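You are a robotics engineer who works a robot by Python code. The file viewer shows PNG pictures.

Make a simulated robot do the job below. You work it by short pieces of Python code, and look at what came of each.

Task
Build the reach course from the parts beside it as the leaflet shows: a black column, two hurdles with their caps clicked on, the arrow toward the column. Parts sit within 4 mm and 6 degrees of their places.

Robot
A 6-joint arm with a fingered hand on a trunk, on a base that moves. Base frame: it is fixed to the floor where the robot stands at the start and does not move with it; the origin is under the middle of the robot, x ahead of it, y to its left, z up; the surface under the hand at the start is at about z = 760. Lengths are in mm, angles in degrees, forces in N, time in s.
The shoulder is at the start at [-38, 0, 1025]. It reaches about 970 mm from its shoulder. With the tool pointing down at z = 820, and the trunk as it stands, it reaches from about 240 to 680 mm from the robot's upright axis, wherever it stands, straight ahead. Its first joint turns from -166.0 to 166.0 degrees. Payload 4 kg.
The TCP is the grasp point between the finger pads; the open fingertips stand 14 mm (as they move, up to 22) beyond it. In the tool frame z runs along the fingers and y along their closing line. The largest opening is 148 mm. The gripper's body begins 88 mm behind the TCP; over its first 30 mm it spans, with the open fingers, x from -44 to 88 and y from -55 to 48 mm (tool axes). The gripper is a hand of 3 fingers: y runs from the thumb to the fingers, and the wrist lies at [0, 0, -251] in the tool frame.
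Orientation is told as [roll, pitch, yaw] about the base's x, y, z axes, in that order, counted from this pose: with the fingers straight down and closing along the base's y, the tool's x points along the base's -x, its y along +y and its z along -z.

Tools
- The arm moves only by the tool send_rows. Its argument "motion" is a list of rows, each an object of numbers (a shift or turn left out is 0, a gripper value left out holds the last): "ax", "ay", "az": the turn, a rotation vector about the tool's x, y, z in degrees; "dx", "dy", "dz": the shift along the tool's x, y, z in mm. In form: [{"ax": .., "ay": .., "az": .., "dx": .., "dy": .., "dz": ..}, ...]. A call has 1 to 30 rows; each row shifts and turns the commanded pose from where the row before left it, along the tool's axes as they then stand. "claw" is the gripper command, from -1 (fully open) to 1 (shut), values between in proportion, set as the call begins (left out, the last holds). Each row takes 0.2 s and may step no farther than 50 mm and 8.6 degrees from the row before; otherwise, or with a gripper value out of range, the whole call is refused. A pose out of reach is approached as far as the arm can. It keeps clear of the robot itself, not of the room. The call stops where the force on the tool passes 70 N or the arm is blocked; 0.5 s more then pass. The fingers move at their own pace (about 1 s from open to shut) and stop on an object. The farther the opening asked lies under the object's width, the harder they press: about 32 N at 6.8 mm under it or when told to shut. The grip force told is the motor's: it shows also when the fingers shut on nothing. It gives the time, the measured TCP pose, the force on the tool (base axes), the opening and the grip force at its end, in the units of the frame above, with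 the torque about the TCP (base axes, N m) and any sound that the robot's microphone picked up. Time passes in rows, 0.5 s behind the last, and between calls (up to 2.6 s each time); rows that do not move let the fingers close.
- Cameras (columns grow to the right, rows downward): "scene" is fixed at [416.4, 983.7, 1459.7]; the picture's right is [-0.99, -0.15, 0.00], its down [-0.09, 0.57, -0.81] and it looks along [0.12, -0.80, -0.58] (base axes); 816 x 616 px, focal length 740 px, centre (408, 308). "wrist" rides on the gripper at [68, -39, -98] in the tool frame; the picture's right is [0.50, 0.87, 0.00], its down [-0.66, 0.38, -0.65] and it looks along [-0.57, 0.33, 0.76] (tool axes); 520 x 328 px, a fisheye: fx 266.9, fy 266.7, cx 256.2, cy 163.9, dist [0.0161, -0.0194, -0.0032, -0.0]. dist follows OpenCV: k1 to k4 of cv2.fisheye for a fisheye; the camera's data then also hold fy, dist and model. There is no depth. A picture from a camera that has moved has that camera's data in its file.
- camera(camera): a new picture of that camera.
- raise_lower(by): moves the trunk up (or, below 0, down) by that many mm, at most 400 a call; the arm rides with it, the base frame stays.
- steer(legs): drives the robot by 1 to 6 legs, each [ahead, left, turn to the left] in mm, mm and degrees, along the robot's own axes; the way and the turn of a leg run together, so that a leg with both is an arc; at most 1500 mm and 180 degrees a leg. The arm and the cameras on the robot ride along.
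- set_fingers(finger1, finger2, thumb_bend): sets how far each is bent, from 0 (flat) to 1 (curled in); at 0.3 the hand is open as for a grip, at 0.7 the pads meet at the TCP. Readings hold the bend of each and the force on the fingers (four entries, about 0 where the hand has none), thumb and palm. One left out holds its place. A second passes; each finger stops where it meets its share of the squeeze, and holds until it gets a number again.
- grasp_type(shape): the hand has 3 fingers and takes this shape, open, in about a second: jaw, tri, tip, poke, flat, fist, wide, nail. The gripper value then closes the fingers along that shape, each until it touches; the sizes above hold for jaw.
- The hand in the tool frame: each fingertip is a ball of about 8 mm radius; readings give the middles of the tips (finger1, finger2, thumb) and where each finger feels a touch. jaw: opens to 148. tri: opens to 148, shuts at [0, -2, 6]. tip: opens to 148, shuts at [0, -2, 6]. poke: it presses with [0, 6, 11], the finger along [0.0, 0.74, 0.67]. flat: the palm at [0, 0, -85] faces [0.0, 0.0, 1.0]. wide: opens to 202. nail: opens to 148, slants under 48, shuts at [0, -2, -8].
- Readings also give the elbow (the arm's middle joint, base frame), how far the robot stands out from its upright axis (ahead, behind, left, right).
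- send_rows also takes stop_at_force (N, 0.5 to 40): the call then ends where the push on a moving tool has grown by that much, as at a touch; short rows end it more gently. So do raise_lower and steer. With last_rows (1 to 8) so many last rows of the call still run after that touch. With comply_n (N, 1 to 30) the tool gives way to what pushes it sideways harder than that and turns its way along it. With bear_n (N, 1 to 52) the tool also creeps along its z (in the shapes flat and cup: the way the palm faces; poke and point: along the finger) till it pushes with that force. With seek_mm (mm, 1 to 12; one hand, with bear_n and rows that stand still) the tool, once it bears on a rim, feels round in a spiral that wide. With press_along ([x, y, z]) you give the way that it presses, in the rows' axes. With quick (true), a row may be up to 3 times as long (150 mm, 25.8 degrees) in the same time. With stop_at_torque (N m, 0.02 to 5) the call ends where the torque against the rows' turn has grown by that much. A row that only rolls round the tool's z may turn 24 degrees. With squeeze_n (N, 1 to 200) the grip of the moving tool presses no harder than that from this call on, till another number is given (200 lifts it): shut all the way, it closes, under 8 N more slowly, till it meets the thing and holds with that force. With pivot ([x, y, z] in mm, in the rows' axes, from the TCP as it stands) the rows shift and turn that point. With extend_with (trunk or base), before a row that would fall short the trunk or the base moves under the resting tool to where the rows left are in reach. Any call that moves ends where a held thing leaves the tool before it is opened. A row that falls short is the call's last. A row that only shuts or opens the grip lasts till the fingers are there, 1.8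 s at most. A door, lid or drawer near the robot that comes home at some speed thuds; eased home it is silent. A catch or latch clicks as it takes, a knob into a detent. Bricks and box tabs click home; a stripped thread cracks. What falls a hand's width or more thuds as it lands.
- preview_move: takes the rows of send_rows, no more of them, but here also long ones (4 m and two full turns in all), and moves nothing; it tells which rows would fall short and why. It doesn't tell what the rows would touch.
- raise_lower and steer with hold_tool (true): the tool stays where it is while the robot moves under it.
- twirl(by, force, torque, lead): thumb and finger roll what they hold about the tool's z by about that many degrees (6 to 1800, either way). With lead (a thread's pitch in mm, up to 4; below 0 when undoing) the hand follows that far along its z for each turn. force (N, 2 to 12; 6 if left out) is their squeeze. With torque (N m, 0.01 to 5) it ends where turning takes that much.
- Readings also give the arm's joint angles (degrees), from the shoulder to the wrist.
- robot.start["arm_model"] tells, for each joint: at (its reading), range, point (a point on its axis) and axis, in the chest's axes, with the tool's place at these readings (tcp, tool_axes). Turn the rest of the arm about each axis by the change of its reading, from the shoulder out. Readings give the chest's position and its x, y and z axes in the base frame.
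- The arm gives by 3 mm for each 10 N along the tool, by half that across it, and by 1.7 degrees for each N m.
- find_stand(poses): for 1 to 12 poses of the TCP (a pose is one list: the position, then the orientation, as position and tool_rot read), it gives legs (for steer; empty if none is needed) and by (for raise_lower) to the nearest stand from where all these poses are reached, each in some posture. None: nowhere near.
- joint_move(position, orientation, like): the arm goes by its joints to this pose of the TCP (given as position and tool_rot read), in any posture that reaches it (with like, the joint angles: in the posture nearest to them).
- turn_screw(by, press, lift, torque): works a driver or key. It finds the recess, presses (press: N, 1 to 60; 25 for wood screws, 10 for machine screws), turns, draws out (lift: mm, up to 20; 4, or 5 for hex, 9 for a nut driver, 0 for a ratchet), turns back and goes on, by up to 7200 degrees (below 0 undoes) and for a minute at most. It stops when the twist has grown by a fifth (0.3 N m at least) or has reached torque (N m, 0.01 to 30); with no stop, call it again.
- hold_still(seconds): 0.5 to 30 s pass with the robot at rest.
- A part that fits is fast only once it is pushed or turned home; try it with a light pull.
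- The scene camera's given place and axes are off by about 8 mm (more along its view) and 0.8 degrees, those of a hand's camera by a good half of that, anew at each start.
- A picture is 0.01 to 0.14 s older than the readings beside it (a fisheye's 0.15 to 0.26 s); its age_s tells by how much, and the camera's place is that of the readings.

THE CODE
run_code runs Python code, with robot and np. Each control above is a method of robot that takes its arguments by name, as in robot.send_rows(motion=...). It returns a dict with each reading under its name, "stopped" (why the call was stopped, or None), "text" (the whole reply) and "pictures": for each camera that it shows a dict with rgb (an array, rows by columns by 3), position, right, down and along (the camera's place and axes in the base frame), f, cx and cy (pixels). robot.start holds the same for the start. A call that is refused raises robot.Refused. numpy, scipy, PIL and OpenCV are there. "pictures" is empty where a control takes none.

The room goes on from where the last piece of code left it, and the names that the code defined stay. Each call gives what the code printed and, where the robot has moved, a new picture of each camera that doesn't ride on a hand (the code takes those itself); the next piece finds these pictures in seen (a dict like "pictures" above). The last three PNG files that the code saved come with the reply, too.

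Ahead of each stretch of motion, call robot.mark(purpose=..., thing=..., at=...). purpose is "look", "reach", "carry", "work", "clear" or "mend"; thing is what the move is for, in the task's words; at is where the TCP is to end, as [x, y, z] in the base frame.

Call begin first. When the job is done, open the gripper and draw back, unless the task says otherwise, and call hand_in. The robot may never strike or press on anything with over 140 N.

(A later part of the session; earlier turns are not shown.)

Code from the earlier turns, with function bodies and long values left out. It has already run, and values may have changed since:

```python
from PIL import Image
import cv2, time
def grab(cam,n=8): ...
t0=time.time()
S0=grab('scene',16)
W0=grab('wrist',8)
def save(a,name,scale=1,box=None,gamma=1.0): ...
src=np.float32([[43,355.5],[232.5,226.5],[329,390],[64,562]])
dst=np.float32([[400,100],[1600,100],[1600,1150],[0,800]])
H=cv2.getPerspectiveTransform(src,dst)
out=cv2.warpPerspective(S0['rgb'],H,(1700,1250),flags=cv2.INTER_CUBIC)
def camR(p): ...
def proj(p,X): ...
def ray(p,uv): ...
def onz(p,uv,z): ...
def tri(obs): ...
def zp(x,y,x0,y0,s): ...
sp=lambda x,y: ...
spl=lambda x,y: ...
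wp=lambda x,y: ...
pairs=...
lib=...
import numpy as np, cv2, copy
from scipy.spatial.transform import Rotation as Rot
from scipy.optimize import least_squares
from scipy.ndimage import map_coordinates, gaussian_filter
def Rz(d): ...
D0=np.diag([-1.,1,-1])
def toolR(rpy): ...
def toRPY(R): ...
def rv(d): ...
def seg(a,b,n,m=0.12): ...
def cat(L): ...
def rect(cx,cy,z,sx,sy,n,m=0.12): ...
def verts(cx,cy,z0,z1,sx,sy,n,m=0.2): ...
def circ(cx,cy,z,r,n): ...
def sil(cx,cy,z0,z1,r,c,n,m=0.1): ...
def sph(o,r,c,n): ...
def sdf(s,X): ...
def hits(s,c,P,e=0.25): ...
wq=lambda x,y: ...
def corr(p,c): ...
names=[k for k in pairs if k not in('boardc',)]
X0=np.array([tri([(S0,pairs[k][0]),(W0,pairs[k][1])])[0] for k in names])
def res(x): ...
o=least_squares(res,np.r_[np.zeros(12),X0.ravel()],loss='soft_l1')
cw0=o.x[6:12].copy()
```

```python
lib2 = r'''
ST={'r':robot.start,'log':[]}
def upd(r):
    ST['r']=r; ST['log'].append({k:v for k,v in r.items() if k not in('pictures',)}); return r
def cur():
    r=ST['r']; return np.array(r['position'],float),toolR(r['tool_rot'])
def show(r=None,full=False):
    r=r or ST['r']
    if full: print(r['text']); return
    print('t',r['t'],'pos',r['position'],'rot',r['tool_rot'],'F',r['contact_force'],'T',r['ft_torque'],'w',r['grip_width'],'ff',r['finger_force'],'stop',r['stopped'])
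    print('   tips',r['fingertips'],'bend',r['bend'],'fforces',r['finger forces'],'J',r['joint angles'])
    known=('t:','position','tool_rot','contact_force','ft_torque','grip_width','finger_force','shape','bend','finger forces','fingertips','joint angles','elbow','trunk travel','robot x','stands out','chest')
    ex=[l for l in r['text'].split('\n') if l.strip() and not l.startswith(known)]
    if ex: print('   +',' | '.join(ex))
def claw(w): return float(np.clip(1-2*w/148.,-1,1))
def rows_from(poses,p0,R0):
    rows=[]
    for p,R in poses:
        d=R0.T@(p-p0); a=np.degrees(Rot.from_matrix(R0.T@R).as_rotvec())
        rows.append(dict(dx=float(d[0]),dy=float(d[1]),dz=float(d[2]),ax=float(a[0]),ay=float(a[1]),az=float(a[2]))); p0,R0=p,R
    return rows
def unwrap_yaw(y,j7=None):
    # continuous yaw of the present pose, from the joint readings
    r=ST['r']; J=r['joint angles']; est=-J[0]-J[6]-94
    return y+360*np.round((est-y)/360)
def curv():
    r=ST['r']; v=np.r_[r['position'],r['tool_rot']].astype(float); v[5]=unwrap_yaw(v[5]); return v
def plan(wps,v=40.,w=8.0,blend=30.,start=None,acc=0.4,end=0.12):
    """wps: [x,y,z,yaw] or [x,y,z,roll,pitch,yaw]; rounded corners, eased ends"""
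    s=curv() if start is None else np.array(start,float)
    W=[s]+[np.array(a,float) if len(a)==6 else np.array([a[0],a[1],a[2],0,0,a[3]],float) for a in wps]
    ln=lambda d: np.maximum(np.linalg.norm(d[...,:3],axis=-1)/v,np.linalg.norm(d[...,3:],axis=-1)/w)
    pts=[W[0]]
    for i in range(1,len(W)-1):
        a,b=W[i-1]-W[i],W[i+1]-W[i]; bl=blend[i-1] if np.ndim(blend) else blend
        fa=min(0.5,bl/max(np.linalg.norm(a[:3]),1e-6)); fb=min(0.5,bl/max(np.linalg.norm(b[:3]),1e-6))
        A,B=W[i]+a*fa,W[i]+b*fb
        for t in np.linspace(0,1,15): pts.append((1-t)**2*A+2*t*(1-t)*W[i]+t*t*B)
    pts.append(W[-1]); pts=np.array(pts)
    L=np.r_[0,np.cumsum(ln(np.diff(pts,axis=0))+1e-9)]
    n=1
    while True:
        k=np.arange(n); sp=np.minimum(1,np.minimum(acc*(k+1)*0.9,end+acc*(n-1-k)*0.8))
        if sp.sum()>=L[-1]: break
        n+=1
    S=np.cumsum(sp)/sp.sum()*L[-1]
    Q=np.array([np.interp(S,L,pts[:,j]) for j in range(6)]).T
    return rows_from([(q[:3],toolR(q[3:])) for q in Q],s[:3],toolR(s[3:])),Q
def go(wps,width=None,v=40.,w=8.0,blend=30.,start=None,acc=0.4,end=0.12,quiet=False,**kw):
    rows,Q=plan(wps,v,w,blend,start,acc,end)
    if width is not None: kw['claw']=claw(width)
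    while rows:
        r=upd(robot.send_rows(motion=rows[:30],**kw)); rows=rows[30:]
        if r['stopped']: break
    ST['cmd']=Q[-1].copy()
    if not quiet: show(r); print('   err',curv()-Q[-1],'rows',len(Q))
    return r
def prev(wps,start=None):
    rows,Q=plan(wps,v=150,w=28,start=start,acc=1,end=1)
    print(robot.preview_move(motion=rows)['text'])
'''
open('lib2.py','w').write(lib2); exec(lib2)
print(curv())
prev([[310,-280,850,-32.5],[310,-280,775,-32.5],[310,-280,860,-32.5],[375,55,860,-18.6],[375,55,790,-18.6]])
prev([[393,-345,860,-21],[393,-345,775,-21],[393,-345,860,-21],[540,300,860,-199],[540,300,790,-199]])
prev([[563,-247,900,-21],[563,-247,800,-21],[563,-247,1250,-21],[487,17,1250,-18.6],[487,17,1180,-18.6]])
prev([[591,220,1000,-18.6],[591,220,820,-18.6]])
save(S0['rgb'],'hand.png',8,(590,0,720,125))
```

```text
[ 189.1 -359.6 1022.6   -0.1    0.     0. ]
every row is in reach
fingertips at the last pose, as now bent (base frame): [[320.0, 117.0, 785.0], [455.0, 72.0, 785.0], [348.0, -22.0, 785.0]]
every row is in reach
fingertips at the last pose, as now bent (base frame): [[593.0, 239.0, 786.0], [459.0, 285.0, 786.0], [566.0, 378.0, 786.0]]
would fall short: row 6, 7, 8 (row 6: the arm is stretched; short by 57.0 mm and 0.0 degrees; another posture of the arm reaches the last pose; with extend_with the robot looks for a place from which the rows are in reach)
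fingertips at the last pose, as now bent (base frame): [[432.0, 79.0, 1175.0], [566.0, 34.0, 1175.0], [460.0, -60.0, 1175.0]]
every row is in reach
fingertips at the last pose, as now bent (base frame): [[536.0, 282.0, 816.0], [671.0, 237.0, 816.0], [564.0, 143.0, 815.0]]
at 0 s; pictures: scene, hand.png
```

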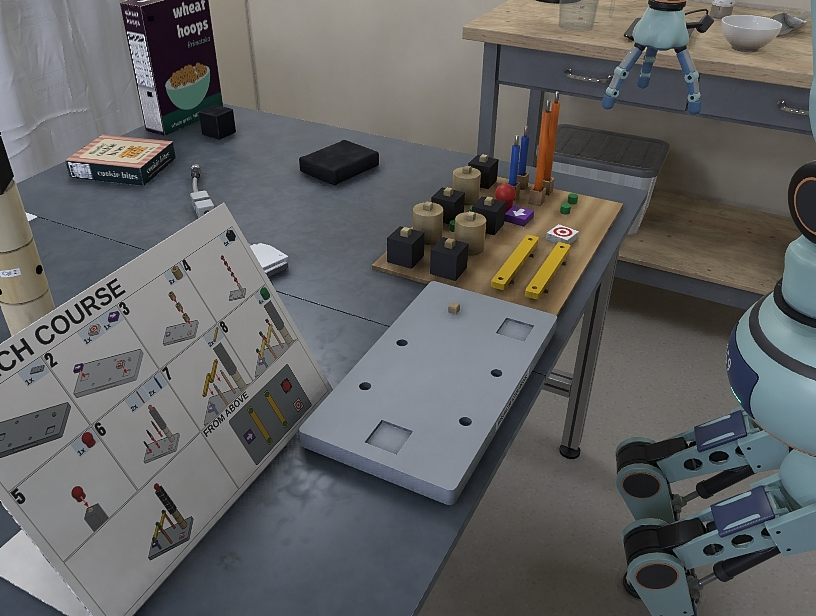

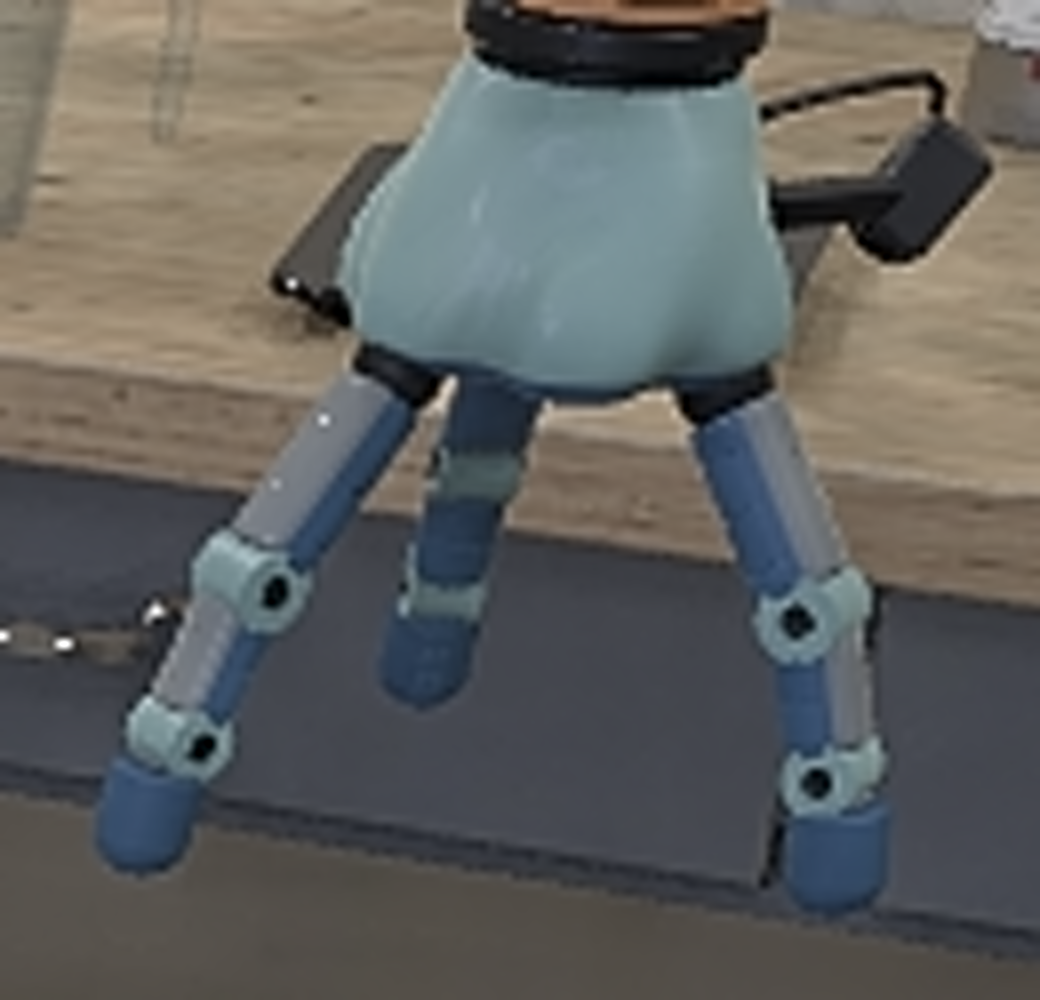

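```python
VIEWS=[]
def snap(tag,n=4,scene=False):
    p=grab('wrist',n); p['tag']=tag; p['kind']='wrist'; p['rd']=dict(ST['log'][-1]) if ST['log'] else {k:v for k,v in robot.start.items() if k!='pictures'}
    VIEWS.append(p); return p
W0.update(tag='start',kind='wrist',rd={k:v for k,v in robot.start.items() if k!='pictures'}); S0.update(tag='S0',kind='scene',rd=W0['rd'])
VIEWS+= [S0,W0]
robot.mark(purpose='reach',thing='target tile',at=[306,-285,787])
r=go([[306,-285,850,-32.5]],width=76)
show(full=True)
W1=snap('above target')
save(W1['rgb'],'w.png',3)
```

```text
t 2.2 pos [304.8, -283.6, 851.3] rot [0.2, 0.3, -32.6] F [-0.2, -0.3, -0.2] T [-0.01, -0.04, 0.0] w 75.4 ff 0.1 stop None
   tips [[40.0, 22.8, 6.3], [-40.8, 22.8, 6.0], [0.2, -46.4, 6.0]] bend [0.5, 0.5, 0.49] fforces [0.0, 0.1, 0.0, 0.0, 0.0, 0.0] J [41.4, 17.7, 0.0, 114.7, 11.4, 40.2, -107.2]
   + joints allow a turn about the tool's z of: [280.0, -60.0]
   err [-1.2  1.4  1.3  0.2  0.3 -0.1] rows 9
t: 2.2
position: [304.8, -283.6, 851.3]
tool_rot: [0.2, 0.3, -32.6]
contact_force: [-0.2, -0.3, -0.2]
ft_torque: [-0.01, -0.04, 0.0]
grip_width: 75.4
finger_force: 0.1
shape: jaw
bend: [0.5, 0.5, 0.49]
finger forces: [0.0, 0.1, 0.0, 0.0, 0.0, 0.0]
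fingertips: [[40.0, 22.8, 6.3], [-40.8, 22.8, 6.0], [0.2, -46.4, 6.0]]
joint angles: [41.4, 17.7, 0.0, 114.7, 11.4, 40.2, -107.2]
elbow: [139.5, -98.0, 1346.1]
joints allow a turn about the tool's z of: [280.0, -60.0]
trunk travel left (down, up): [-175.0, 142.0]
robot x, y, heading: [2.3, 1.2, 0.1]
stands out: [382.0, 313.0, 355.0, 356.0]
chest position: [-68.2, 0.2, 1030.1]
chest axes: [[0.9823, 0.0, -0.1874], [0.0, 1.0, 0.0], [0.1874, 0.0, 0.9823]]
at 2 s; pictures: scene, w.png
```

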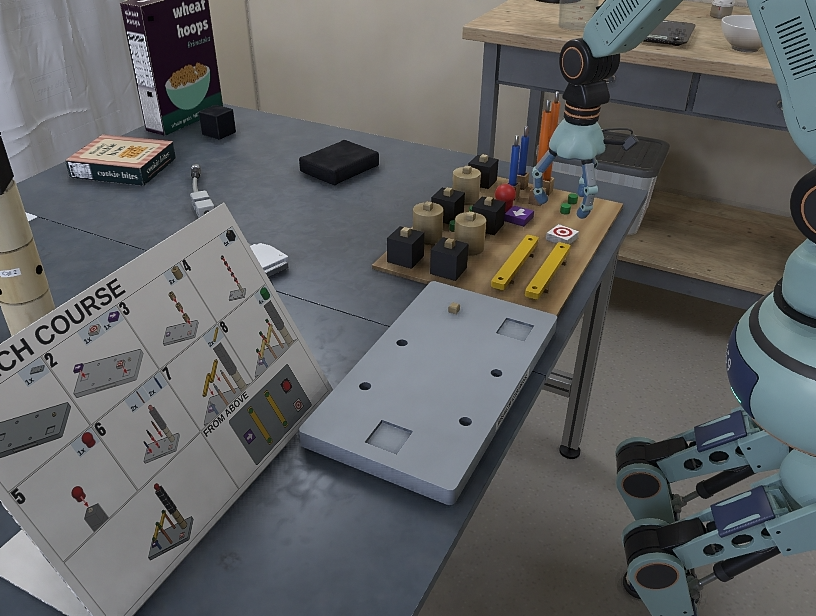

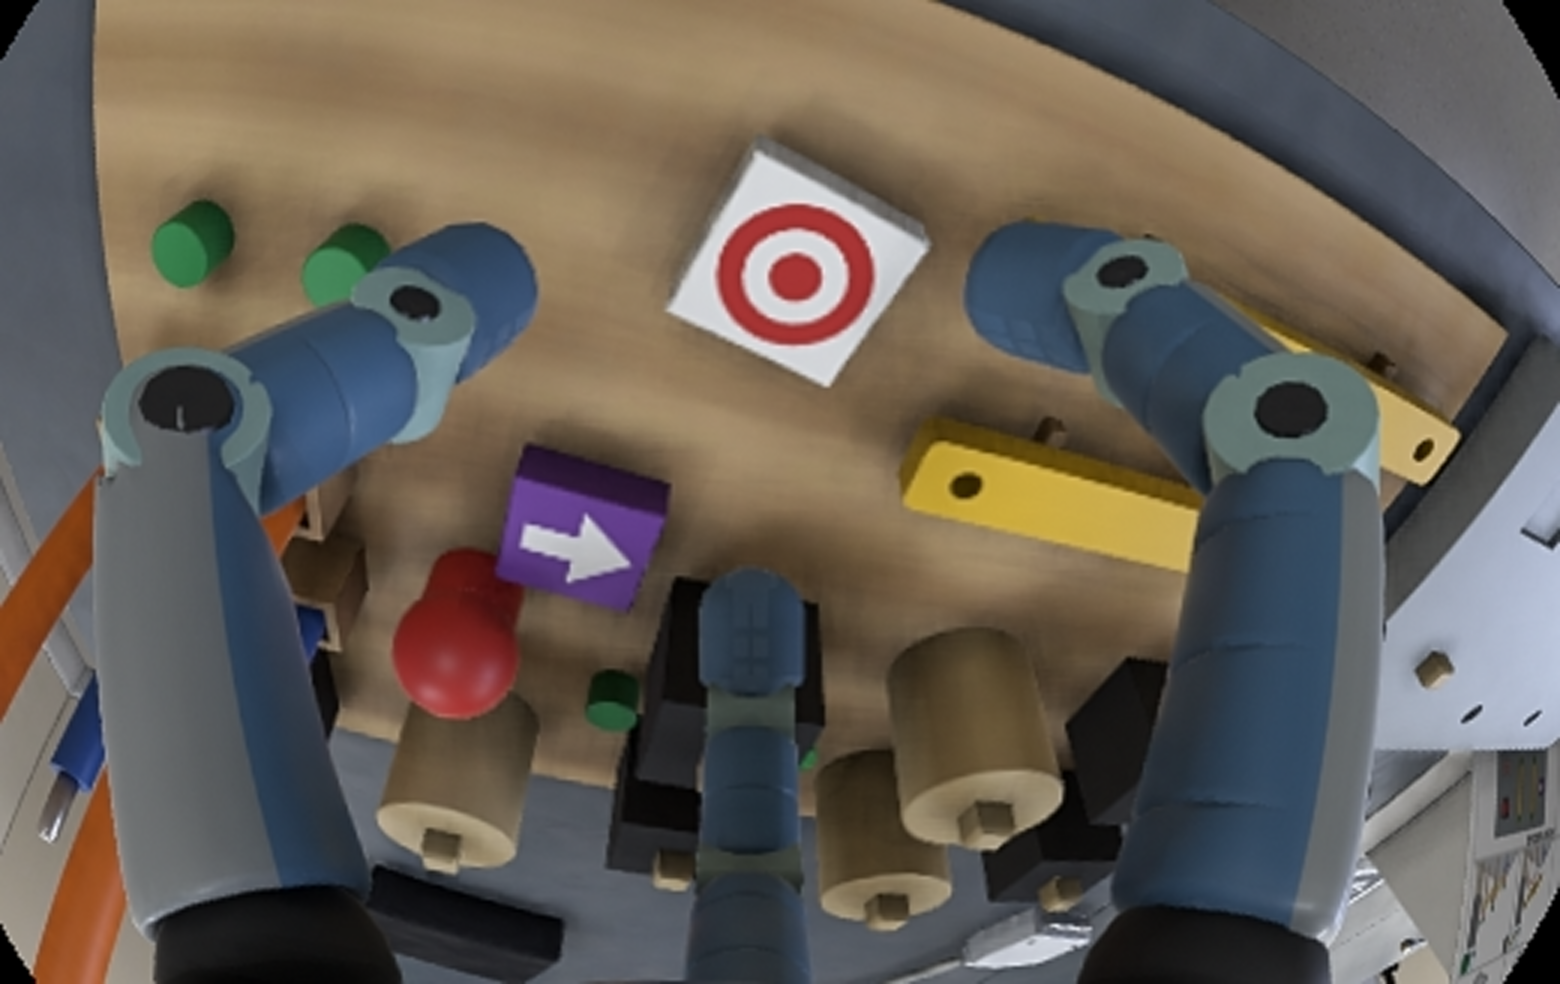

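```python
lib3 = r'''
# parameters: P[name] -> float ; objects: OBJ[name]=type ; pose in P[name+'.x'] ...
def pose(P,n): return np.array([P[n+'.x'],P[n+'.y'],P[n+'.z']+(P[ZREF[n]] if n in ZREF else 0)]),Rot.from_euler('xyz',[P.get(n+'.rx',0),P.get(n+'.ry',0),P[n+'.a']],degrees=True).as_matrix()
def stud(P,z,n=3,cx=0,cy=0):
    s=P['stud.s'];h=P['stud.h']
    return [verts(cx,cy,z,z+h-1.5,s,s,n,0.25),rect(cx,cy,z,s,s,n,0.25)],[('box',cx,cy,z,z+h,s,s)]
def model(P,t,c):
    if t in('target','arrow'):
        s=P['tile.s'];h=P['tile.h']; E=[rect(0,0,h,s,s,12),verts(0,0,0,h,s,s,3),rect(0,0,0,s,s,6)]
        if t=='target': E+=[circ(0,0,h,P['tg.r%d'%i],n) for i,n in((1,12),(2,24),(3,32))]
        return E,[('box',0,0,0,h,s,s)]
    if t=='cube':
        s=P['cube.s'];h=P['cube.h']; e,so=stud(P,h)
        return [rect(0,0,h,s,s,10),verts(0,0,0,h,s,s,10,0.12),rect(0,0,0,s,s,10)]+e,[('box',0,0,0,h,s,s)]+so
    if t=='cyl':
        r=P['cyl.r'];h=P['cyl.h']; e,so=stud(P,h)
        return [circ(0,0,h,r,48),circ(0,0,0,r,48),sil(0,0,0,h,r,c,12)]+e,[('cyl',0,0,0,h,r)]+so
    if t=='knob':
        r=P['knob.r'];h=P['knob.h'];R=P['knob.R']
        return [sph((0,0,h),R,c,48),circ(0,0,0,r,32),sil(0,0,0,h-R*0.6,r,c,6)],[('cyl',0,0,0,h-R*0.5,r),('sph',np.array([0,0,h]),R)]
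    if t=='cap':
        r=P['cap.r'];h=P['cap.h']
        return [circ(0,0,h,r,28),circ(0,0,0,r,28),sil(0,0,0,h,r,c,5,0.2)],[('cyl',0,0,0,h,r)]
    if t in('orange','blue'):
        r=P['post.r'];h=P[t+'.h'];pr=P['pin.r'];ph=P['pin.h']
        return [circ(0,0,h,r,16),sil(0,0,0,h,r,c,30,0.03),sil(0,0,h,h+ph-2,pr,c,6,0.15),circ(0,0,0,r,16)],[('cyl',0,0,0,h,r),('cyl',0,0,h,h+ph,pr)]
    if t=='holder':
        s=P['hold.s'];h=P['hold.h']
        return [rect(0,0,h,s,s,5),verts(0,0,0,h,s,s,5),rect(0,0,0,s,s,5)],[('box',0,0,0,h,s,s)]
    if t=='bar':
        L=P['bar.l'];w=P['bar.w'];h=P['bar.h'];d=P['bar.d']/2;r=P['bar.r']
        E=[seg((-L/2,s*w/2,z),(L/2,s*w/2,z),24,0.04) for s in(-1,1) for z in(0,h)]+[seg((s*L/2,-w/2,z),(s*L/2,w/2,z),5,0.25) for s in(-1,1) for z in(0,h)]
        return E+[circ(s*d,0,h,r,14) for s in(-1,1)],[('box',0,0,0,h,L,w)]
    if t=='plate':
        e,so=stud(P,0,3,P['pl.sx'],P['pl.sy'])
        E=[rect(0,0,0,P['pl.w'],P['pl.l'],30,0.07),rect(P['pl.tx'],P['pl.ty'],0,P['pl.p'],P['pl.p'],10),rect(0,P['pl.ay'],0,P['pl.p'],P['pl.p'],10)]
        E+=[circ(s*P['bar.d']/2,P[y],0,P['pl.hr'],20) for s in(-1,1) for y in('pl.y1','pl.y2')]
        return E+e,so+[('box',0,0,-25,0,P['pl.w'],P['pl.l'])]
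def view_cam(P,v):
    k='cs' if v['kind']=='scene' else 'cw'
    c=np.array([P['%s%d'%(k,i)] for i in range(6)]); R=v['R0']
    pos=v['position']+R@c[:3]; R=R@rv(c[3:])
    if v['kind']!='scene':
        e=np.array([P.get('%s:%d'%(v['tag'],i),0.) for i in range(6)])
        if e.any(): pos=v['tcp']+e[:3]+rv(e[3:])@(pos-v['tcp']); R=rv(e[3:])@R
    q={k:v[k] for k in('f','cx','cy','fy','dist','model') if k in v}; q['position']=pos; q['right'],q['down'],q['along']=R.T; q['R']=R
    return q
def camR(p):
    if 'R' in p: return p['R']
    M=np.array([p['right'],p['down'],p['along']]).T
    u,s,vt=np.linalg.svd(M); return u@vt
def prep(v):
    v['R0']=camR(v)
    if v['kind']!='scene':
        v['Rt']=v['R0']@MR.T; v['tcp']=v['position']-v['Rt']@MP
    else:
        v['Rt']=toolR(v['rd']['tool_rot']); v['tcp']=np.array(v['rd']['position'],float)
    v['img']=np.stack([gaussian_filter(v['rgb'][...,i].astype(np.float32),0.6) for i in range(3)])
    return v
def hand_caps(tips):
    out=[]
    for t in np.array(tips,float):
        r=np.hypot(t[0],t[1]); u=np.r_[t[:2]/r,0]; z=np.array([0,0,1.])
        B=u*FB[0]+z*FB[1]; K=u*FK[0]+z*FK[1]; a=t-K; L=np.linalg.norm(a); a/=L
        nrm=np.array([*(u[:2]*a[2]),-a@u]); M=K+a*L*0.6+nrm*np.sqrt(max(0,(FL/2)**2-(L/2)**2))
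        out+=[('caps',B,K,13.),('caps',K,M,11.5),('caps',M,t,11.)]
    out.append(('caps',np.array([0,0,-125.]),np.array([0,0,-260.]),45.))
    return out
def samples(P,n,cam):
    o,R=pose(P,n); E,so=model(P,OBJ[n],R.T@(cam['position']-o)); p,t=cat(E)
    return o+p@R.T,t@R.T,so,o,R
def visible(P,v,cam,X,names):
    ok=np.ones(len(X),bool); c=cam['position']
    for m in names:
        o,R=pose(P,m); cl=R.T@(c-o); _,so=model(P,OBJ[m],cl); Xl=(X-o)@R
        for s in so: ok&=~hits(s,cl,Xl)
    Xl=(X-v['tcp'])@v['Rt']; cl=(c-v['tcp'])@v['Rt']
    for s in hand_caps(v['rd']['fingertips']):
        a,b=np.array(s[1]),np.array(s[2])
        if v['kind']!='scene' and s[3]>40: continue
        for q in np.linspace(a,b,9): ok&=~hits(('sph',q,s[3]),cl,Xl)
    return ok
def measure(P,v,n,rng=3.,thr=4.):
    cam=view_cam(P,v); X,T,so,o,R=samples(P,n,cam); u=proj(cam,X); t=proj(cam,X+0.3*T)-u; tl=np.linalg.norm(t,axis=1); t/=tl[:,None]+1e-9; nn=np.c_[-t[:,1],t[:,0]]
    H,W=v['rgb'].shape[:2]
    ok=visible(P,v,cam,X,v['objs'])&(u[:,0]>4)&(u[:,0]<W-5)&(u[:,1]>4)&(u[:,1]<H-5)&((X-cam['position'])@cam['along']>5)
    if v['kind']!='scene': ok&=np.hypot(u[:,0]-v['cx'],u[:,1]-v['cy'])<275
    for b in v.get('mask',[]): ok&=~((u[:,0]>b[0])&(u[:,0]<b[2])&(u[:,1]>b[1])&(u[:,1]<b[3]))
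    idx=np.where(ok)[0]
    if len(idx)==0: return None
    s=np.arange(-rng-1,rng+1.01,0.25); prof=0
    for k in(-1,0,1):
        Q=u[idx,None,:]+s[None,:,None]*nn[idx,None,:]+k*0.8*t[idx,None,:]
        prof=prof+np.stack([map_coordinates(v['img'][c],[Q[...,1],Q[...,0]],order=1) for c in range(3)],-1)/3
    g=np.linalg.norm(prof[:,4:]-prof[:,:-4],axis=-1); sg=s[2:-2]
    pk=(g[:,1:-1]>=g[:,:-2])&(g[:,1:-1]>g[:,2:]); sc=np.where(pk,np.sqrt(g[:,1:-1])*np.exp(-0.5*(sg[1:-1]/(rng*0.9))**2),0); j=sc.argmax(1)+1; ar=np.arange(len(idx))
    gm=g[ar,j]; w=np.clip(g-0.6*gm[:,None],0,None)*(np.abs(sg[None]-sg[j][:,None])<1.3); off=(w*sg).sum(1)/(w.sum(1)+1e-9)
    good=(sc.max(1)>0)&(gm>thr); idx=idx[good]
    if len(idx)==0: return None
    return dict(v=v,n=n,idx=idx,m=u[idx]+off[good,None]*nn[idx],nn=nn[idx],w=np.clip(np.sqrt(gm[good]/35),0.3,1))
def resid(P,M,cam=None):
    cam=cam or view_cam(P,M['v']); X=samples(P,M['n'],cam)[0][M['idx']]
    return ((proj(cam,X)-M['m'])*M['nn']).sum(1)
class Track(dict):
    def __init__(s,d): super().__init__(d); s.used=set()
    def __getitem__(s,k): s.used.add(k); return dict.__getitem__(s,k)
    def get(s,k,d=None): s.used.add(k); return dict.get(s,k,d)
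def fit(P,views,free,only=None,rngs=(4,3,2,1.5),priors=None,extra=None,verbose=True,sig=0.5,thr=4.):
    """free: {name: sigma of a prior round the present value or PRI}"""
    keys=list(free); ix={k:i for i,k in enumerate(keys)}
    for k in keys: P.setdefault(k,0.)
    x0=np.array([(priors or PRI).get(k,P[k]) for k in keys]); sg=np.array([free[k] for k in keys],float)
    for rng in rngs:
        Ms=[measure(P,v,n,rng,thr) for v in views for n in v['objs'] if (only is None or n in only) and n not in v.get('skip',())]; Ms=[m for m in Ms if m]
        for it in range(3):
            x=np.array([P[k] for k in keys]); Hs=np.diag(1/sg**2); gr=(x-x0)/sg**2
            blocks=[(lambda Q,M=M:resid(Q,M),M) for M in Ms]+[(f,None) for f in (extra or [])]
            for f,M in blocks:
                Tk=Track(P); r=f(Tk); ks=[k for k in Tk.used if k in ix]
                if not ks: continue
                J=[]
                for k in ks:
                    o=P[k]; P[k]=o+0.02; J.append((f(P)-r)/0.02); P[k]=o
                J=np.array(J).T
                w=np.ones(len(r)) if M is None else (M['w']/sig)**2/(1+(r/(0.3*rng))**2)**2*M['v'].get('wt',1.)
                ii=[ix[k] for k in ks]; Hs[np.ix_(ii,ii)]+=J.T@(J*w[:,None]); gr[ii]+=J.T@(w*r)
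            dx=-np.linalg.solve(Hs,gr)
            for k,d in zip(keys,dx): P[k]+=d
    sd=dict(zip(keys,np.sqrt(np.diag(np.linalg.inv(Hs)))))
    if verbose:
        for v in views:
            rs=[resid(P,M) for M in Ms if M['v'] is v]
            if rs: rs=np.concatenate(rs); print('  view',v['tag'],'n',len(rs),'med|r| %.2f'%np.median(np.abs(rs)))
    return sd
def draw(P,v,name,scale=3,box=None,only=None,gain=1.,gamma=0.8):
    a=v['rgb']; box=box or (0,0,a.shape[1],a.shape[0]); a=a[box[1]:box[3],box[0]:box[2]]
    a=cv2.resize(a.astype(np.float32),None,fx=scale,fy=scale,interpolation=cv2.INTER_CUBIC); a=np.ascontiguousarray((255*(np.clip(a*gain,0,255)/255)**gamma).astype(np.uint8))
    cam=view_cam(P,v)
    for n in (only or v['objs']):
        X=samples(P,n,cam)[0]; ok=visible(P,v,cam,X,v['objs'])&((X-cam['position'])@cam['along']>5); u=(proj(cam,X)-box[:2]+0.5)*scale-0.5
        for q in u[ok]: cv2.circle(a,(int(round(q[0]*4)),int(round(q[1]*4))),6,(0,255,255) if OBJ[n] not in('cap','blue') else (255,255,0),-1,cv2.LINE_AA,2)
    if name: Image.fromarray(a).save(name)
    return a
def add(n,t,x,y,z=0,a=0,zref=None):
    OBJ[n]=t; P.update({n+'.x':float(x),n+'.y':float(y),n+'.z':float(z),n+'.a':float(a)})
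    if zref: ZREF[n]=zref
    else: ZREF.pop(n,None)
def pp(*ns):
    for n in ns: o,R=pose(P,n); print('  %-10s'%n,o,'yaw %.2f'%P[n+'.a'],'tilt %.2f %.2f'%(P.get(n+'.rx',0),P.get(n+'.ry',0)))
'''
open('lib3.py','w').write(lib3); exec(lib3)
# nominal mount from the start picture
R0t=toolR(robot.start['tool_rot'])
print(R0t.T@camR(W0),R0t.T@(W0['position']-robot.start['position']))
R1t=toolR(W1['rd']['tool_rot']); print(R1t.T@camR(W1),R1t.T@(W1['position']-W1['rd']['position']))
np.set_printoptions(precision=4); print(R0t.T@camR(W0)); print(R1t.T@camR(W1)); np.set_printoptions(precision=2)
S1=grab('scene',6); S1.update(tag='S1',kind='scene',rd=W1['rd']); VIEWS.append(S1)
save(S1['rgb'],'hand.png',8,(500,100,640,240))
w0=corr(W0,cw0); w1=corr(W1,cw0)
for k,(a,b) in {'target':(wp(785,389),wp(795,276)),'hole':(wp(798,504),wp(965,486)),'ball':(wp(500,477),wp(455,655)),'cap1':(wp(511,205),wp(181,251)),'holeB2':(wp(1020,591),wp(1424,450)),'stud':(wp(993,729),wp(1433,677))}.items():
    print(k,tri([(w0,a),(w1,b)]))
```

```text
[[ 0.5  -0.66 -0.57]
 [ 0.87  0.38  0.33]
 [-0.   -0.65  0.76]] [ 68.8  -38.87 -98.03]
[[ 0.5  -0.65 -0.57]
 [ 0.87  0.38  0.33]
 [ 0.   -0.66  0.76]] [ 67.33 -40.14 -98.09]
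[[ 0.4993 -0.6557 -0.5664]
 [ 0.8664  0.3766  0.3279]
 [-0.0017 -0.6544  0.7561]]
[[ 0.5008 -0.6536 -0.5674]
 [ 0.8655  0.3787  0.3278]
 [ 0.0006 -0.6553  0.7554]]
target (array([ 308.51, -278.11,  778.84]), [np.float64(1.6239057122155447), np.float64(1.6239057122154692)])
hole (array([ 377.86, -228.67,  772.97]), [np.float64(0.18322179081522064), np.float64(0.18322179081535528)])
ball (array([ 422.58, -390.2 ,  799.13]), [np.float64(0.9623766090286908), np.float64(0.9623766090287273)])
cap1 (array([ 281.39, -438.62,  782.25]), [np.float64(1.4015282507317746), np.float64(1.4015282507318316)])
holeB2 (array([347.74, -85.59, 799.55]), [np.float64(1.764398440351484), np.float64(1.7643984403515178)])
stud (array([473.29,   5.51, 803.09]), [np.float64(1.441772076584995), np.float64(1.441772076585018)])
at 2 s; pictures: hand.png
```

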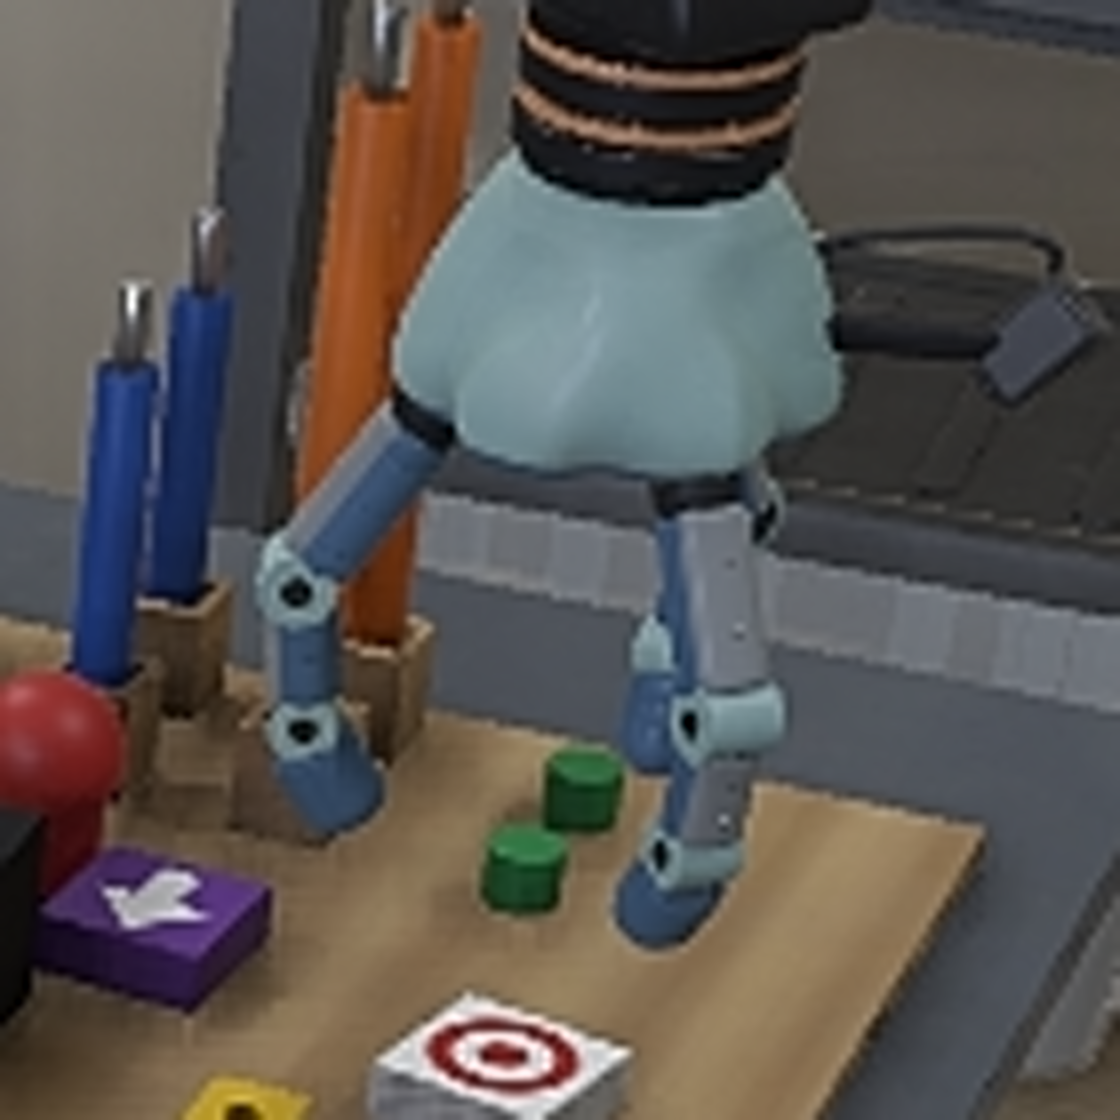

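```python
th=np.radians(40.87); uu=np.array([-np.cos(np.pi/6),0.5,0]); al=uu*np.sin(th)+np.array([0,0,np.cos(th)]); rt=np.array([0.5,np.cos(np.pi/6),0])
MR=np.array([rt,np.cross(al,rt),al]).T; MP=np.array([68.,-39.26,-98.]); print(MR)
FB=(35,-92); FK=(62,-45); FL=60
for v in VIEWS: prep(v)
print(W0['tcp'],toRPY(W0['Rt']),W1['tcp'],toRPY(W1['Rt']))
print(robot.camera(camera='wrist')['text'])
# three-view adjustment by hand-picked points
p1={'target':wp(795,276),'barAh1':wp(965,486),'ball':wp(455,655),'cap1':wp(181,251),'barBh2':wp(1424,450),'stud':wp(1433,677),'hole1':wp(1471,714),'hole2':wp(1533,718),'arrow':wp(575,550),'cylFar':wp(440,857),'cylBack':wp(887,918)}
i1=[names.index(k) for k in p1]
def res(x):
    s=corr(S0,x[:6]); w=corr({k:v for k,v in W0.items() if k!='R'},x[6:12]); w1=corr(W1,x[6:12]); X=x[12:].reshape(-1,3); Z=dict(zip(names,X[:,2]))
    r=[((proj(s,X)-[pairs[k][0] for k in names])/0.5).ravel(),((proj(w,X)-[pairs[k][1] for k in names])/0.6).ravel(),((proj(w1,X[i1])-list(p1.values()))/0.8).ravel(),x[:3]/[5,5,8],x[3:6]/0.5,x[6:9]/3,x[9:12]/0.3]
    for g in (['target','arrow'],['cap1','cap2'],['barAh1','barAh2','barBh1','barBh2'],['cubeMid','cubeBack','cubeFar'],['cylFar','cylBack'],['hole1','hole2','hole3','pocketc1','pocketc2']):
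        z=np.array([Z[k] for k in g]); r.append((z-z.mean())/0.2)
    return np.concatenate(r)
o=least_squares(res,np.r_[np.zeros(12),X0.ravel()],loss='soft_l1')
print(o.x[:12],o.cost)
PT=dict(zip(names,o.x[12:].reshape(-1,3)))
for k,X in PT.items(): print(k,X)
print(dict(zip(p1,np.round(proj(corr(W1,o.x[6:12]),o.x[12:].reshape(-1,3)[i1])-list(p1.values()),1).tolist())))
cs0=o.x[:6].copy(); cw0=o.x[6:12].copy(); sC=corr(S0,cs0)
zb=PT['target'][2]-14; zpl=PT['hole1'][2]
print('plate',onz(sC,[spl(*a) for a in[(715,50),(1340,228),(812,1110),(38,800),(877,757),(461,749),(614,803),(535,922),(376,860),(1083,240),(1221,276),(1172,355),(1031,315)]],zpl))
for nm,cs in {'cubeFL':[(201,731),(320,757),(260,822),(136,793)],'cubeFR':[(411,788),(542,818),(487,880),(352,850)],'cubeMid':[(615,582),(728,610),(680,660),(565,638)],'cubeBack':[(410,537),(524,561),(470,612),(357,590)],'cubeFar':[(585,374),(693,397),(648,437),(541,413)]}.items():
    X=onz(sC,[sp(*a) for a in cs],PT['cubeMid'][2]-10); d=np.roll(X,-1,0)-X; print(nm,X.mean(0),np.linalg.norm(d,axis=1),np.degrees(np.arctan2(d[:,1],d[:,0]))%90-90)
print('cyl',onz(sC,[sp(553,697),sp(340,646),sp(534,464)],PT['cylFar'][2]-10))
print('holders',onz(sC,[sp(888,608),sp(930,560),sp(765,588),sp(808,533)],zb))
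print('caps',onz(sC,[sp(467,712),sp(570,636)],zb+13))
```

```text
[[ 0.5  -0.65 -0.57]
 [ 0.87  0.38  0.33]
 [ 0.   -0.65  0.76]]
[ 188.26 -359.11 1022.64] [-0.01  0.04 -0.05] [ 305.02 -284.69  851.48] [  0.21   0.22 -32.54]
taken
[-0.28 -5.18 11.06  0.65  0.36 -0.17  3.77  2.09  3.09 -0.13  0.3  -0.42] 13.50524634512063
target [ 308.49 -274.44  785.  ]
arrow [ 390.89 -340.09  785.  ]
cap1 [ 284.3  -432.77  783.46]
cap2 [ 300.02 -386.01  783.44]
barAh1 [ 368.48 -230.02  788.97]
barAh2 [415.75 -87.81 788.99]
barBh1 [ 311.62 -211.14  788.95]
barBh2 [359.09 -68.28 788.98]
ball [ 421.77 -383.94  802.09]
or1top [ 357.01 -420.74  981.52]
cubeMid [ 450.53 -299.86  829.57]
cubeBack [ 530.88 -328.12  829.59]
cubeFar [ 473.17 -496.66  829.6 ]
cylFar [ 500.58 -410.7   839.13]
cylBack [ 559.02 -241.49  839.13]
stud [483.82  18.71 799.22]
hole1 [551.72 114.9  790.87]
hole2 [586.5  219.46 790.88]
hole3 [410.25 162.98 790.86]
pocketc1 [401.59  28.58 790.89]
pocketc2 [359.28  40.31 790.86]
{'target': [0.1, 0.1], 'barAh1': [-0.0, 0.0], 'ball': [0.3, 0.0], 'cap1': [-0.0, 0.1], 'barBh2': [-0.1, 0.3], 'stud': [-0.1, -0.1], 'hole1': [-0.0, 0.1], 'hole2': [-0.6, 0.0], 'arrow': [0.1, -1.2], 'cylFar': [-0.0, -0.3], 'cylBack': [-0.5, -0.1]}
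plate [[526.99 -61.74 790.87]
 [322.63   9.47 790.87]
 [449.91 386.93 790.87]
 [654.66 315.67 790.87]
 [444.96 267.19 790.87]
 [551.65 280.77 790.87]
 [509.71 294.24 790.87]
 [522.98 338.05 790.87]
 [565.62 323.29 790.87]
 [401.43  28.37 790.87]
 [359.01  40.77 790.87]
 [373.01  83.09 790.87]
 [415.36  69.73 790.87]]
cubeFL [ 586.92 -154.64  819.57] [46.21 50.84 47.35 50.25] [-15.33 -16.44 -16.08 -17.75]
cubeFR [ 506.96 -126.32  819.57] [48.87 46.84 48.8  48.02] [-16.27 -18.47 -14.89 -18.32]
cubeMid [ 448.92 -295.94  819.57] [47.13 46.68 44.85 52.22] [-21.05 -19.95 -14.1  -17.2 ]
cubeBack [ 530.18 -323.46  819.57] [48.25 49.64 46.05 51.55] [-16.99 -19.41 -14.56 -16.84]
cubeFar [ 473.33 -494.96  819.57] [49.93 46.94 48.92 46.37] [-19.76 -20.55 -20.43 -19.29]
cyl [[ 478.34 -212.59  829.13]
 [ 558.78 -239.71  829.13]
 [ 501.6  -409.38  829.13]]
holders [[ 354.42 -420.86  771.  ]
 [ 337.25 -468.53  771.  ]
 [ 404.82 -431.17  771.  ]
 [ 388.46 -486.45  771.  ]]
caps [[ 514.13 -280.37  784.  ]
 [ 480.03 -349.7   784.  ]]
at 2 s; pictures: none, as the robot has not moved
```

```python
OBJ={};ZREF={}
P={'stud.s':12.,'stud.h':11.,'tile.s':42.,'tile.h':14.,'tg.r1':5.5,'tg.r2':11.,'tg.r3':16.5,'cube.s':48.,'cube.h':48.,'cyl.r':25.,'cyl.h':58.,'knob.r':14.,'knob.h':31.,'knob.R':19.,'cap.r':9.5,'cap.h':13.,
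'post.r':7.,'orange.h':190.,'blue.h':110.,'pin.r':3.5,'pin.h':22.,'hold.s':23.,'hold.h':25.,'bar.l':174.,'bar.w':23.,'bar.h':12.,'bar.d':150.,'bar.r':4.,'zb':771.,'zbar':777.}
for i in range(6): P['cs%d'%i]=cs0[i]; P['cw%d'%i]=cw0[i]
PRI={k+str(i):0. for k in('cs','cw') for i in range(6)}
ctr=np.array([488.6,162.6]); Rp=Rz(-18.7)[:2,:2]; L=lambda x,y:Rp.T@(np.array([x,y])-ctr)
print(L(483.8,18.7),L(387.2,55.5),L(537.5,309.1),L(551.7,114.9),L(586.5,219.5),L(410.25,163),L(445,267.2))
add('plate','plate',488.6,162.6,790.9,-18.7)
P.update({'pl.w':216.,'pl.l':398.,'pl.sx':L(483.8,18.7)[0],'pl.sy':L(483.8,18.7)[1],'pl.tx':L(387.2,55.5)[0],'pl.ty':L(387.2,55.5)[1],'pl.ay':L(537.5,309.1)[1],'pl.p':44.5,'pl.y1':L(551.7,114.9)[1],'pl.y2':L(586.5,219.5)[1],'pl.hr':8.})
add('target','target',308.5,-274.4,0,-32.3,'zb'); add('arrow','arrow',390.9,-340.1,0,-22,'zb')
for n,x,y,a in[('cubeFL',586.9,-154.6,-16.4),('cubeFR',507,-126.3,-17),('cubeMid',449.5,-297,-18),('cubeBack',530.2,-324.5,-17),('cubeFar',473.3,-495,-20)]: add(n,'cube',x,y,0,a,'zb')
for n,x,y in[('cylF',478.3,-212.6),('cylBack',558.8,-240.5),('cylFar',501,-410)]: add(n,'cyl',x,y,0,-18,'zb')
add('knob','knob',421.8,-384,0,-18,'zb')
for n,x,y in[('cap1',284.3,-432.8),('cap2',300,-386),('cap3',480,-349.7),('cap4',514,-280.4)]: add(n,'cap',x,y,0,0,'zb')
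for n,t,x,y in[('or1','orange',356,-420.8),('or2','orange',339,-470),('bl1','blue',405,-433),('bl2','blue',388.5,-486)]: add(n,t,x,y,0,0,'zb'); add('h'+n,'holder',x,y,0,-18.5,'zb')
add('barA','bar',392.1,-158.9,0,71.6,'zbar'); add('barB','bar',335.4,-139.7,0,71.6,'zbar')
for v in VIEWS: v['objs']=list(OBJ)
draw(P,S0,'a.png',5,(360,80,640,330)); draw(P,W0,'b.png',5,(70,40,400,280)); draw(P,W1,'c.png',3)
```

```text
[  41.59 -137.84] [ -61.71 -133.96] [ -0.65 154.44] [ 75.06 -24.95] [74.49 85.28] [-74.34 -24.74] [-74.83  85.1 ]
at 2 s; pictures: a.png, b.png, c.png
```

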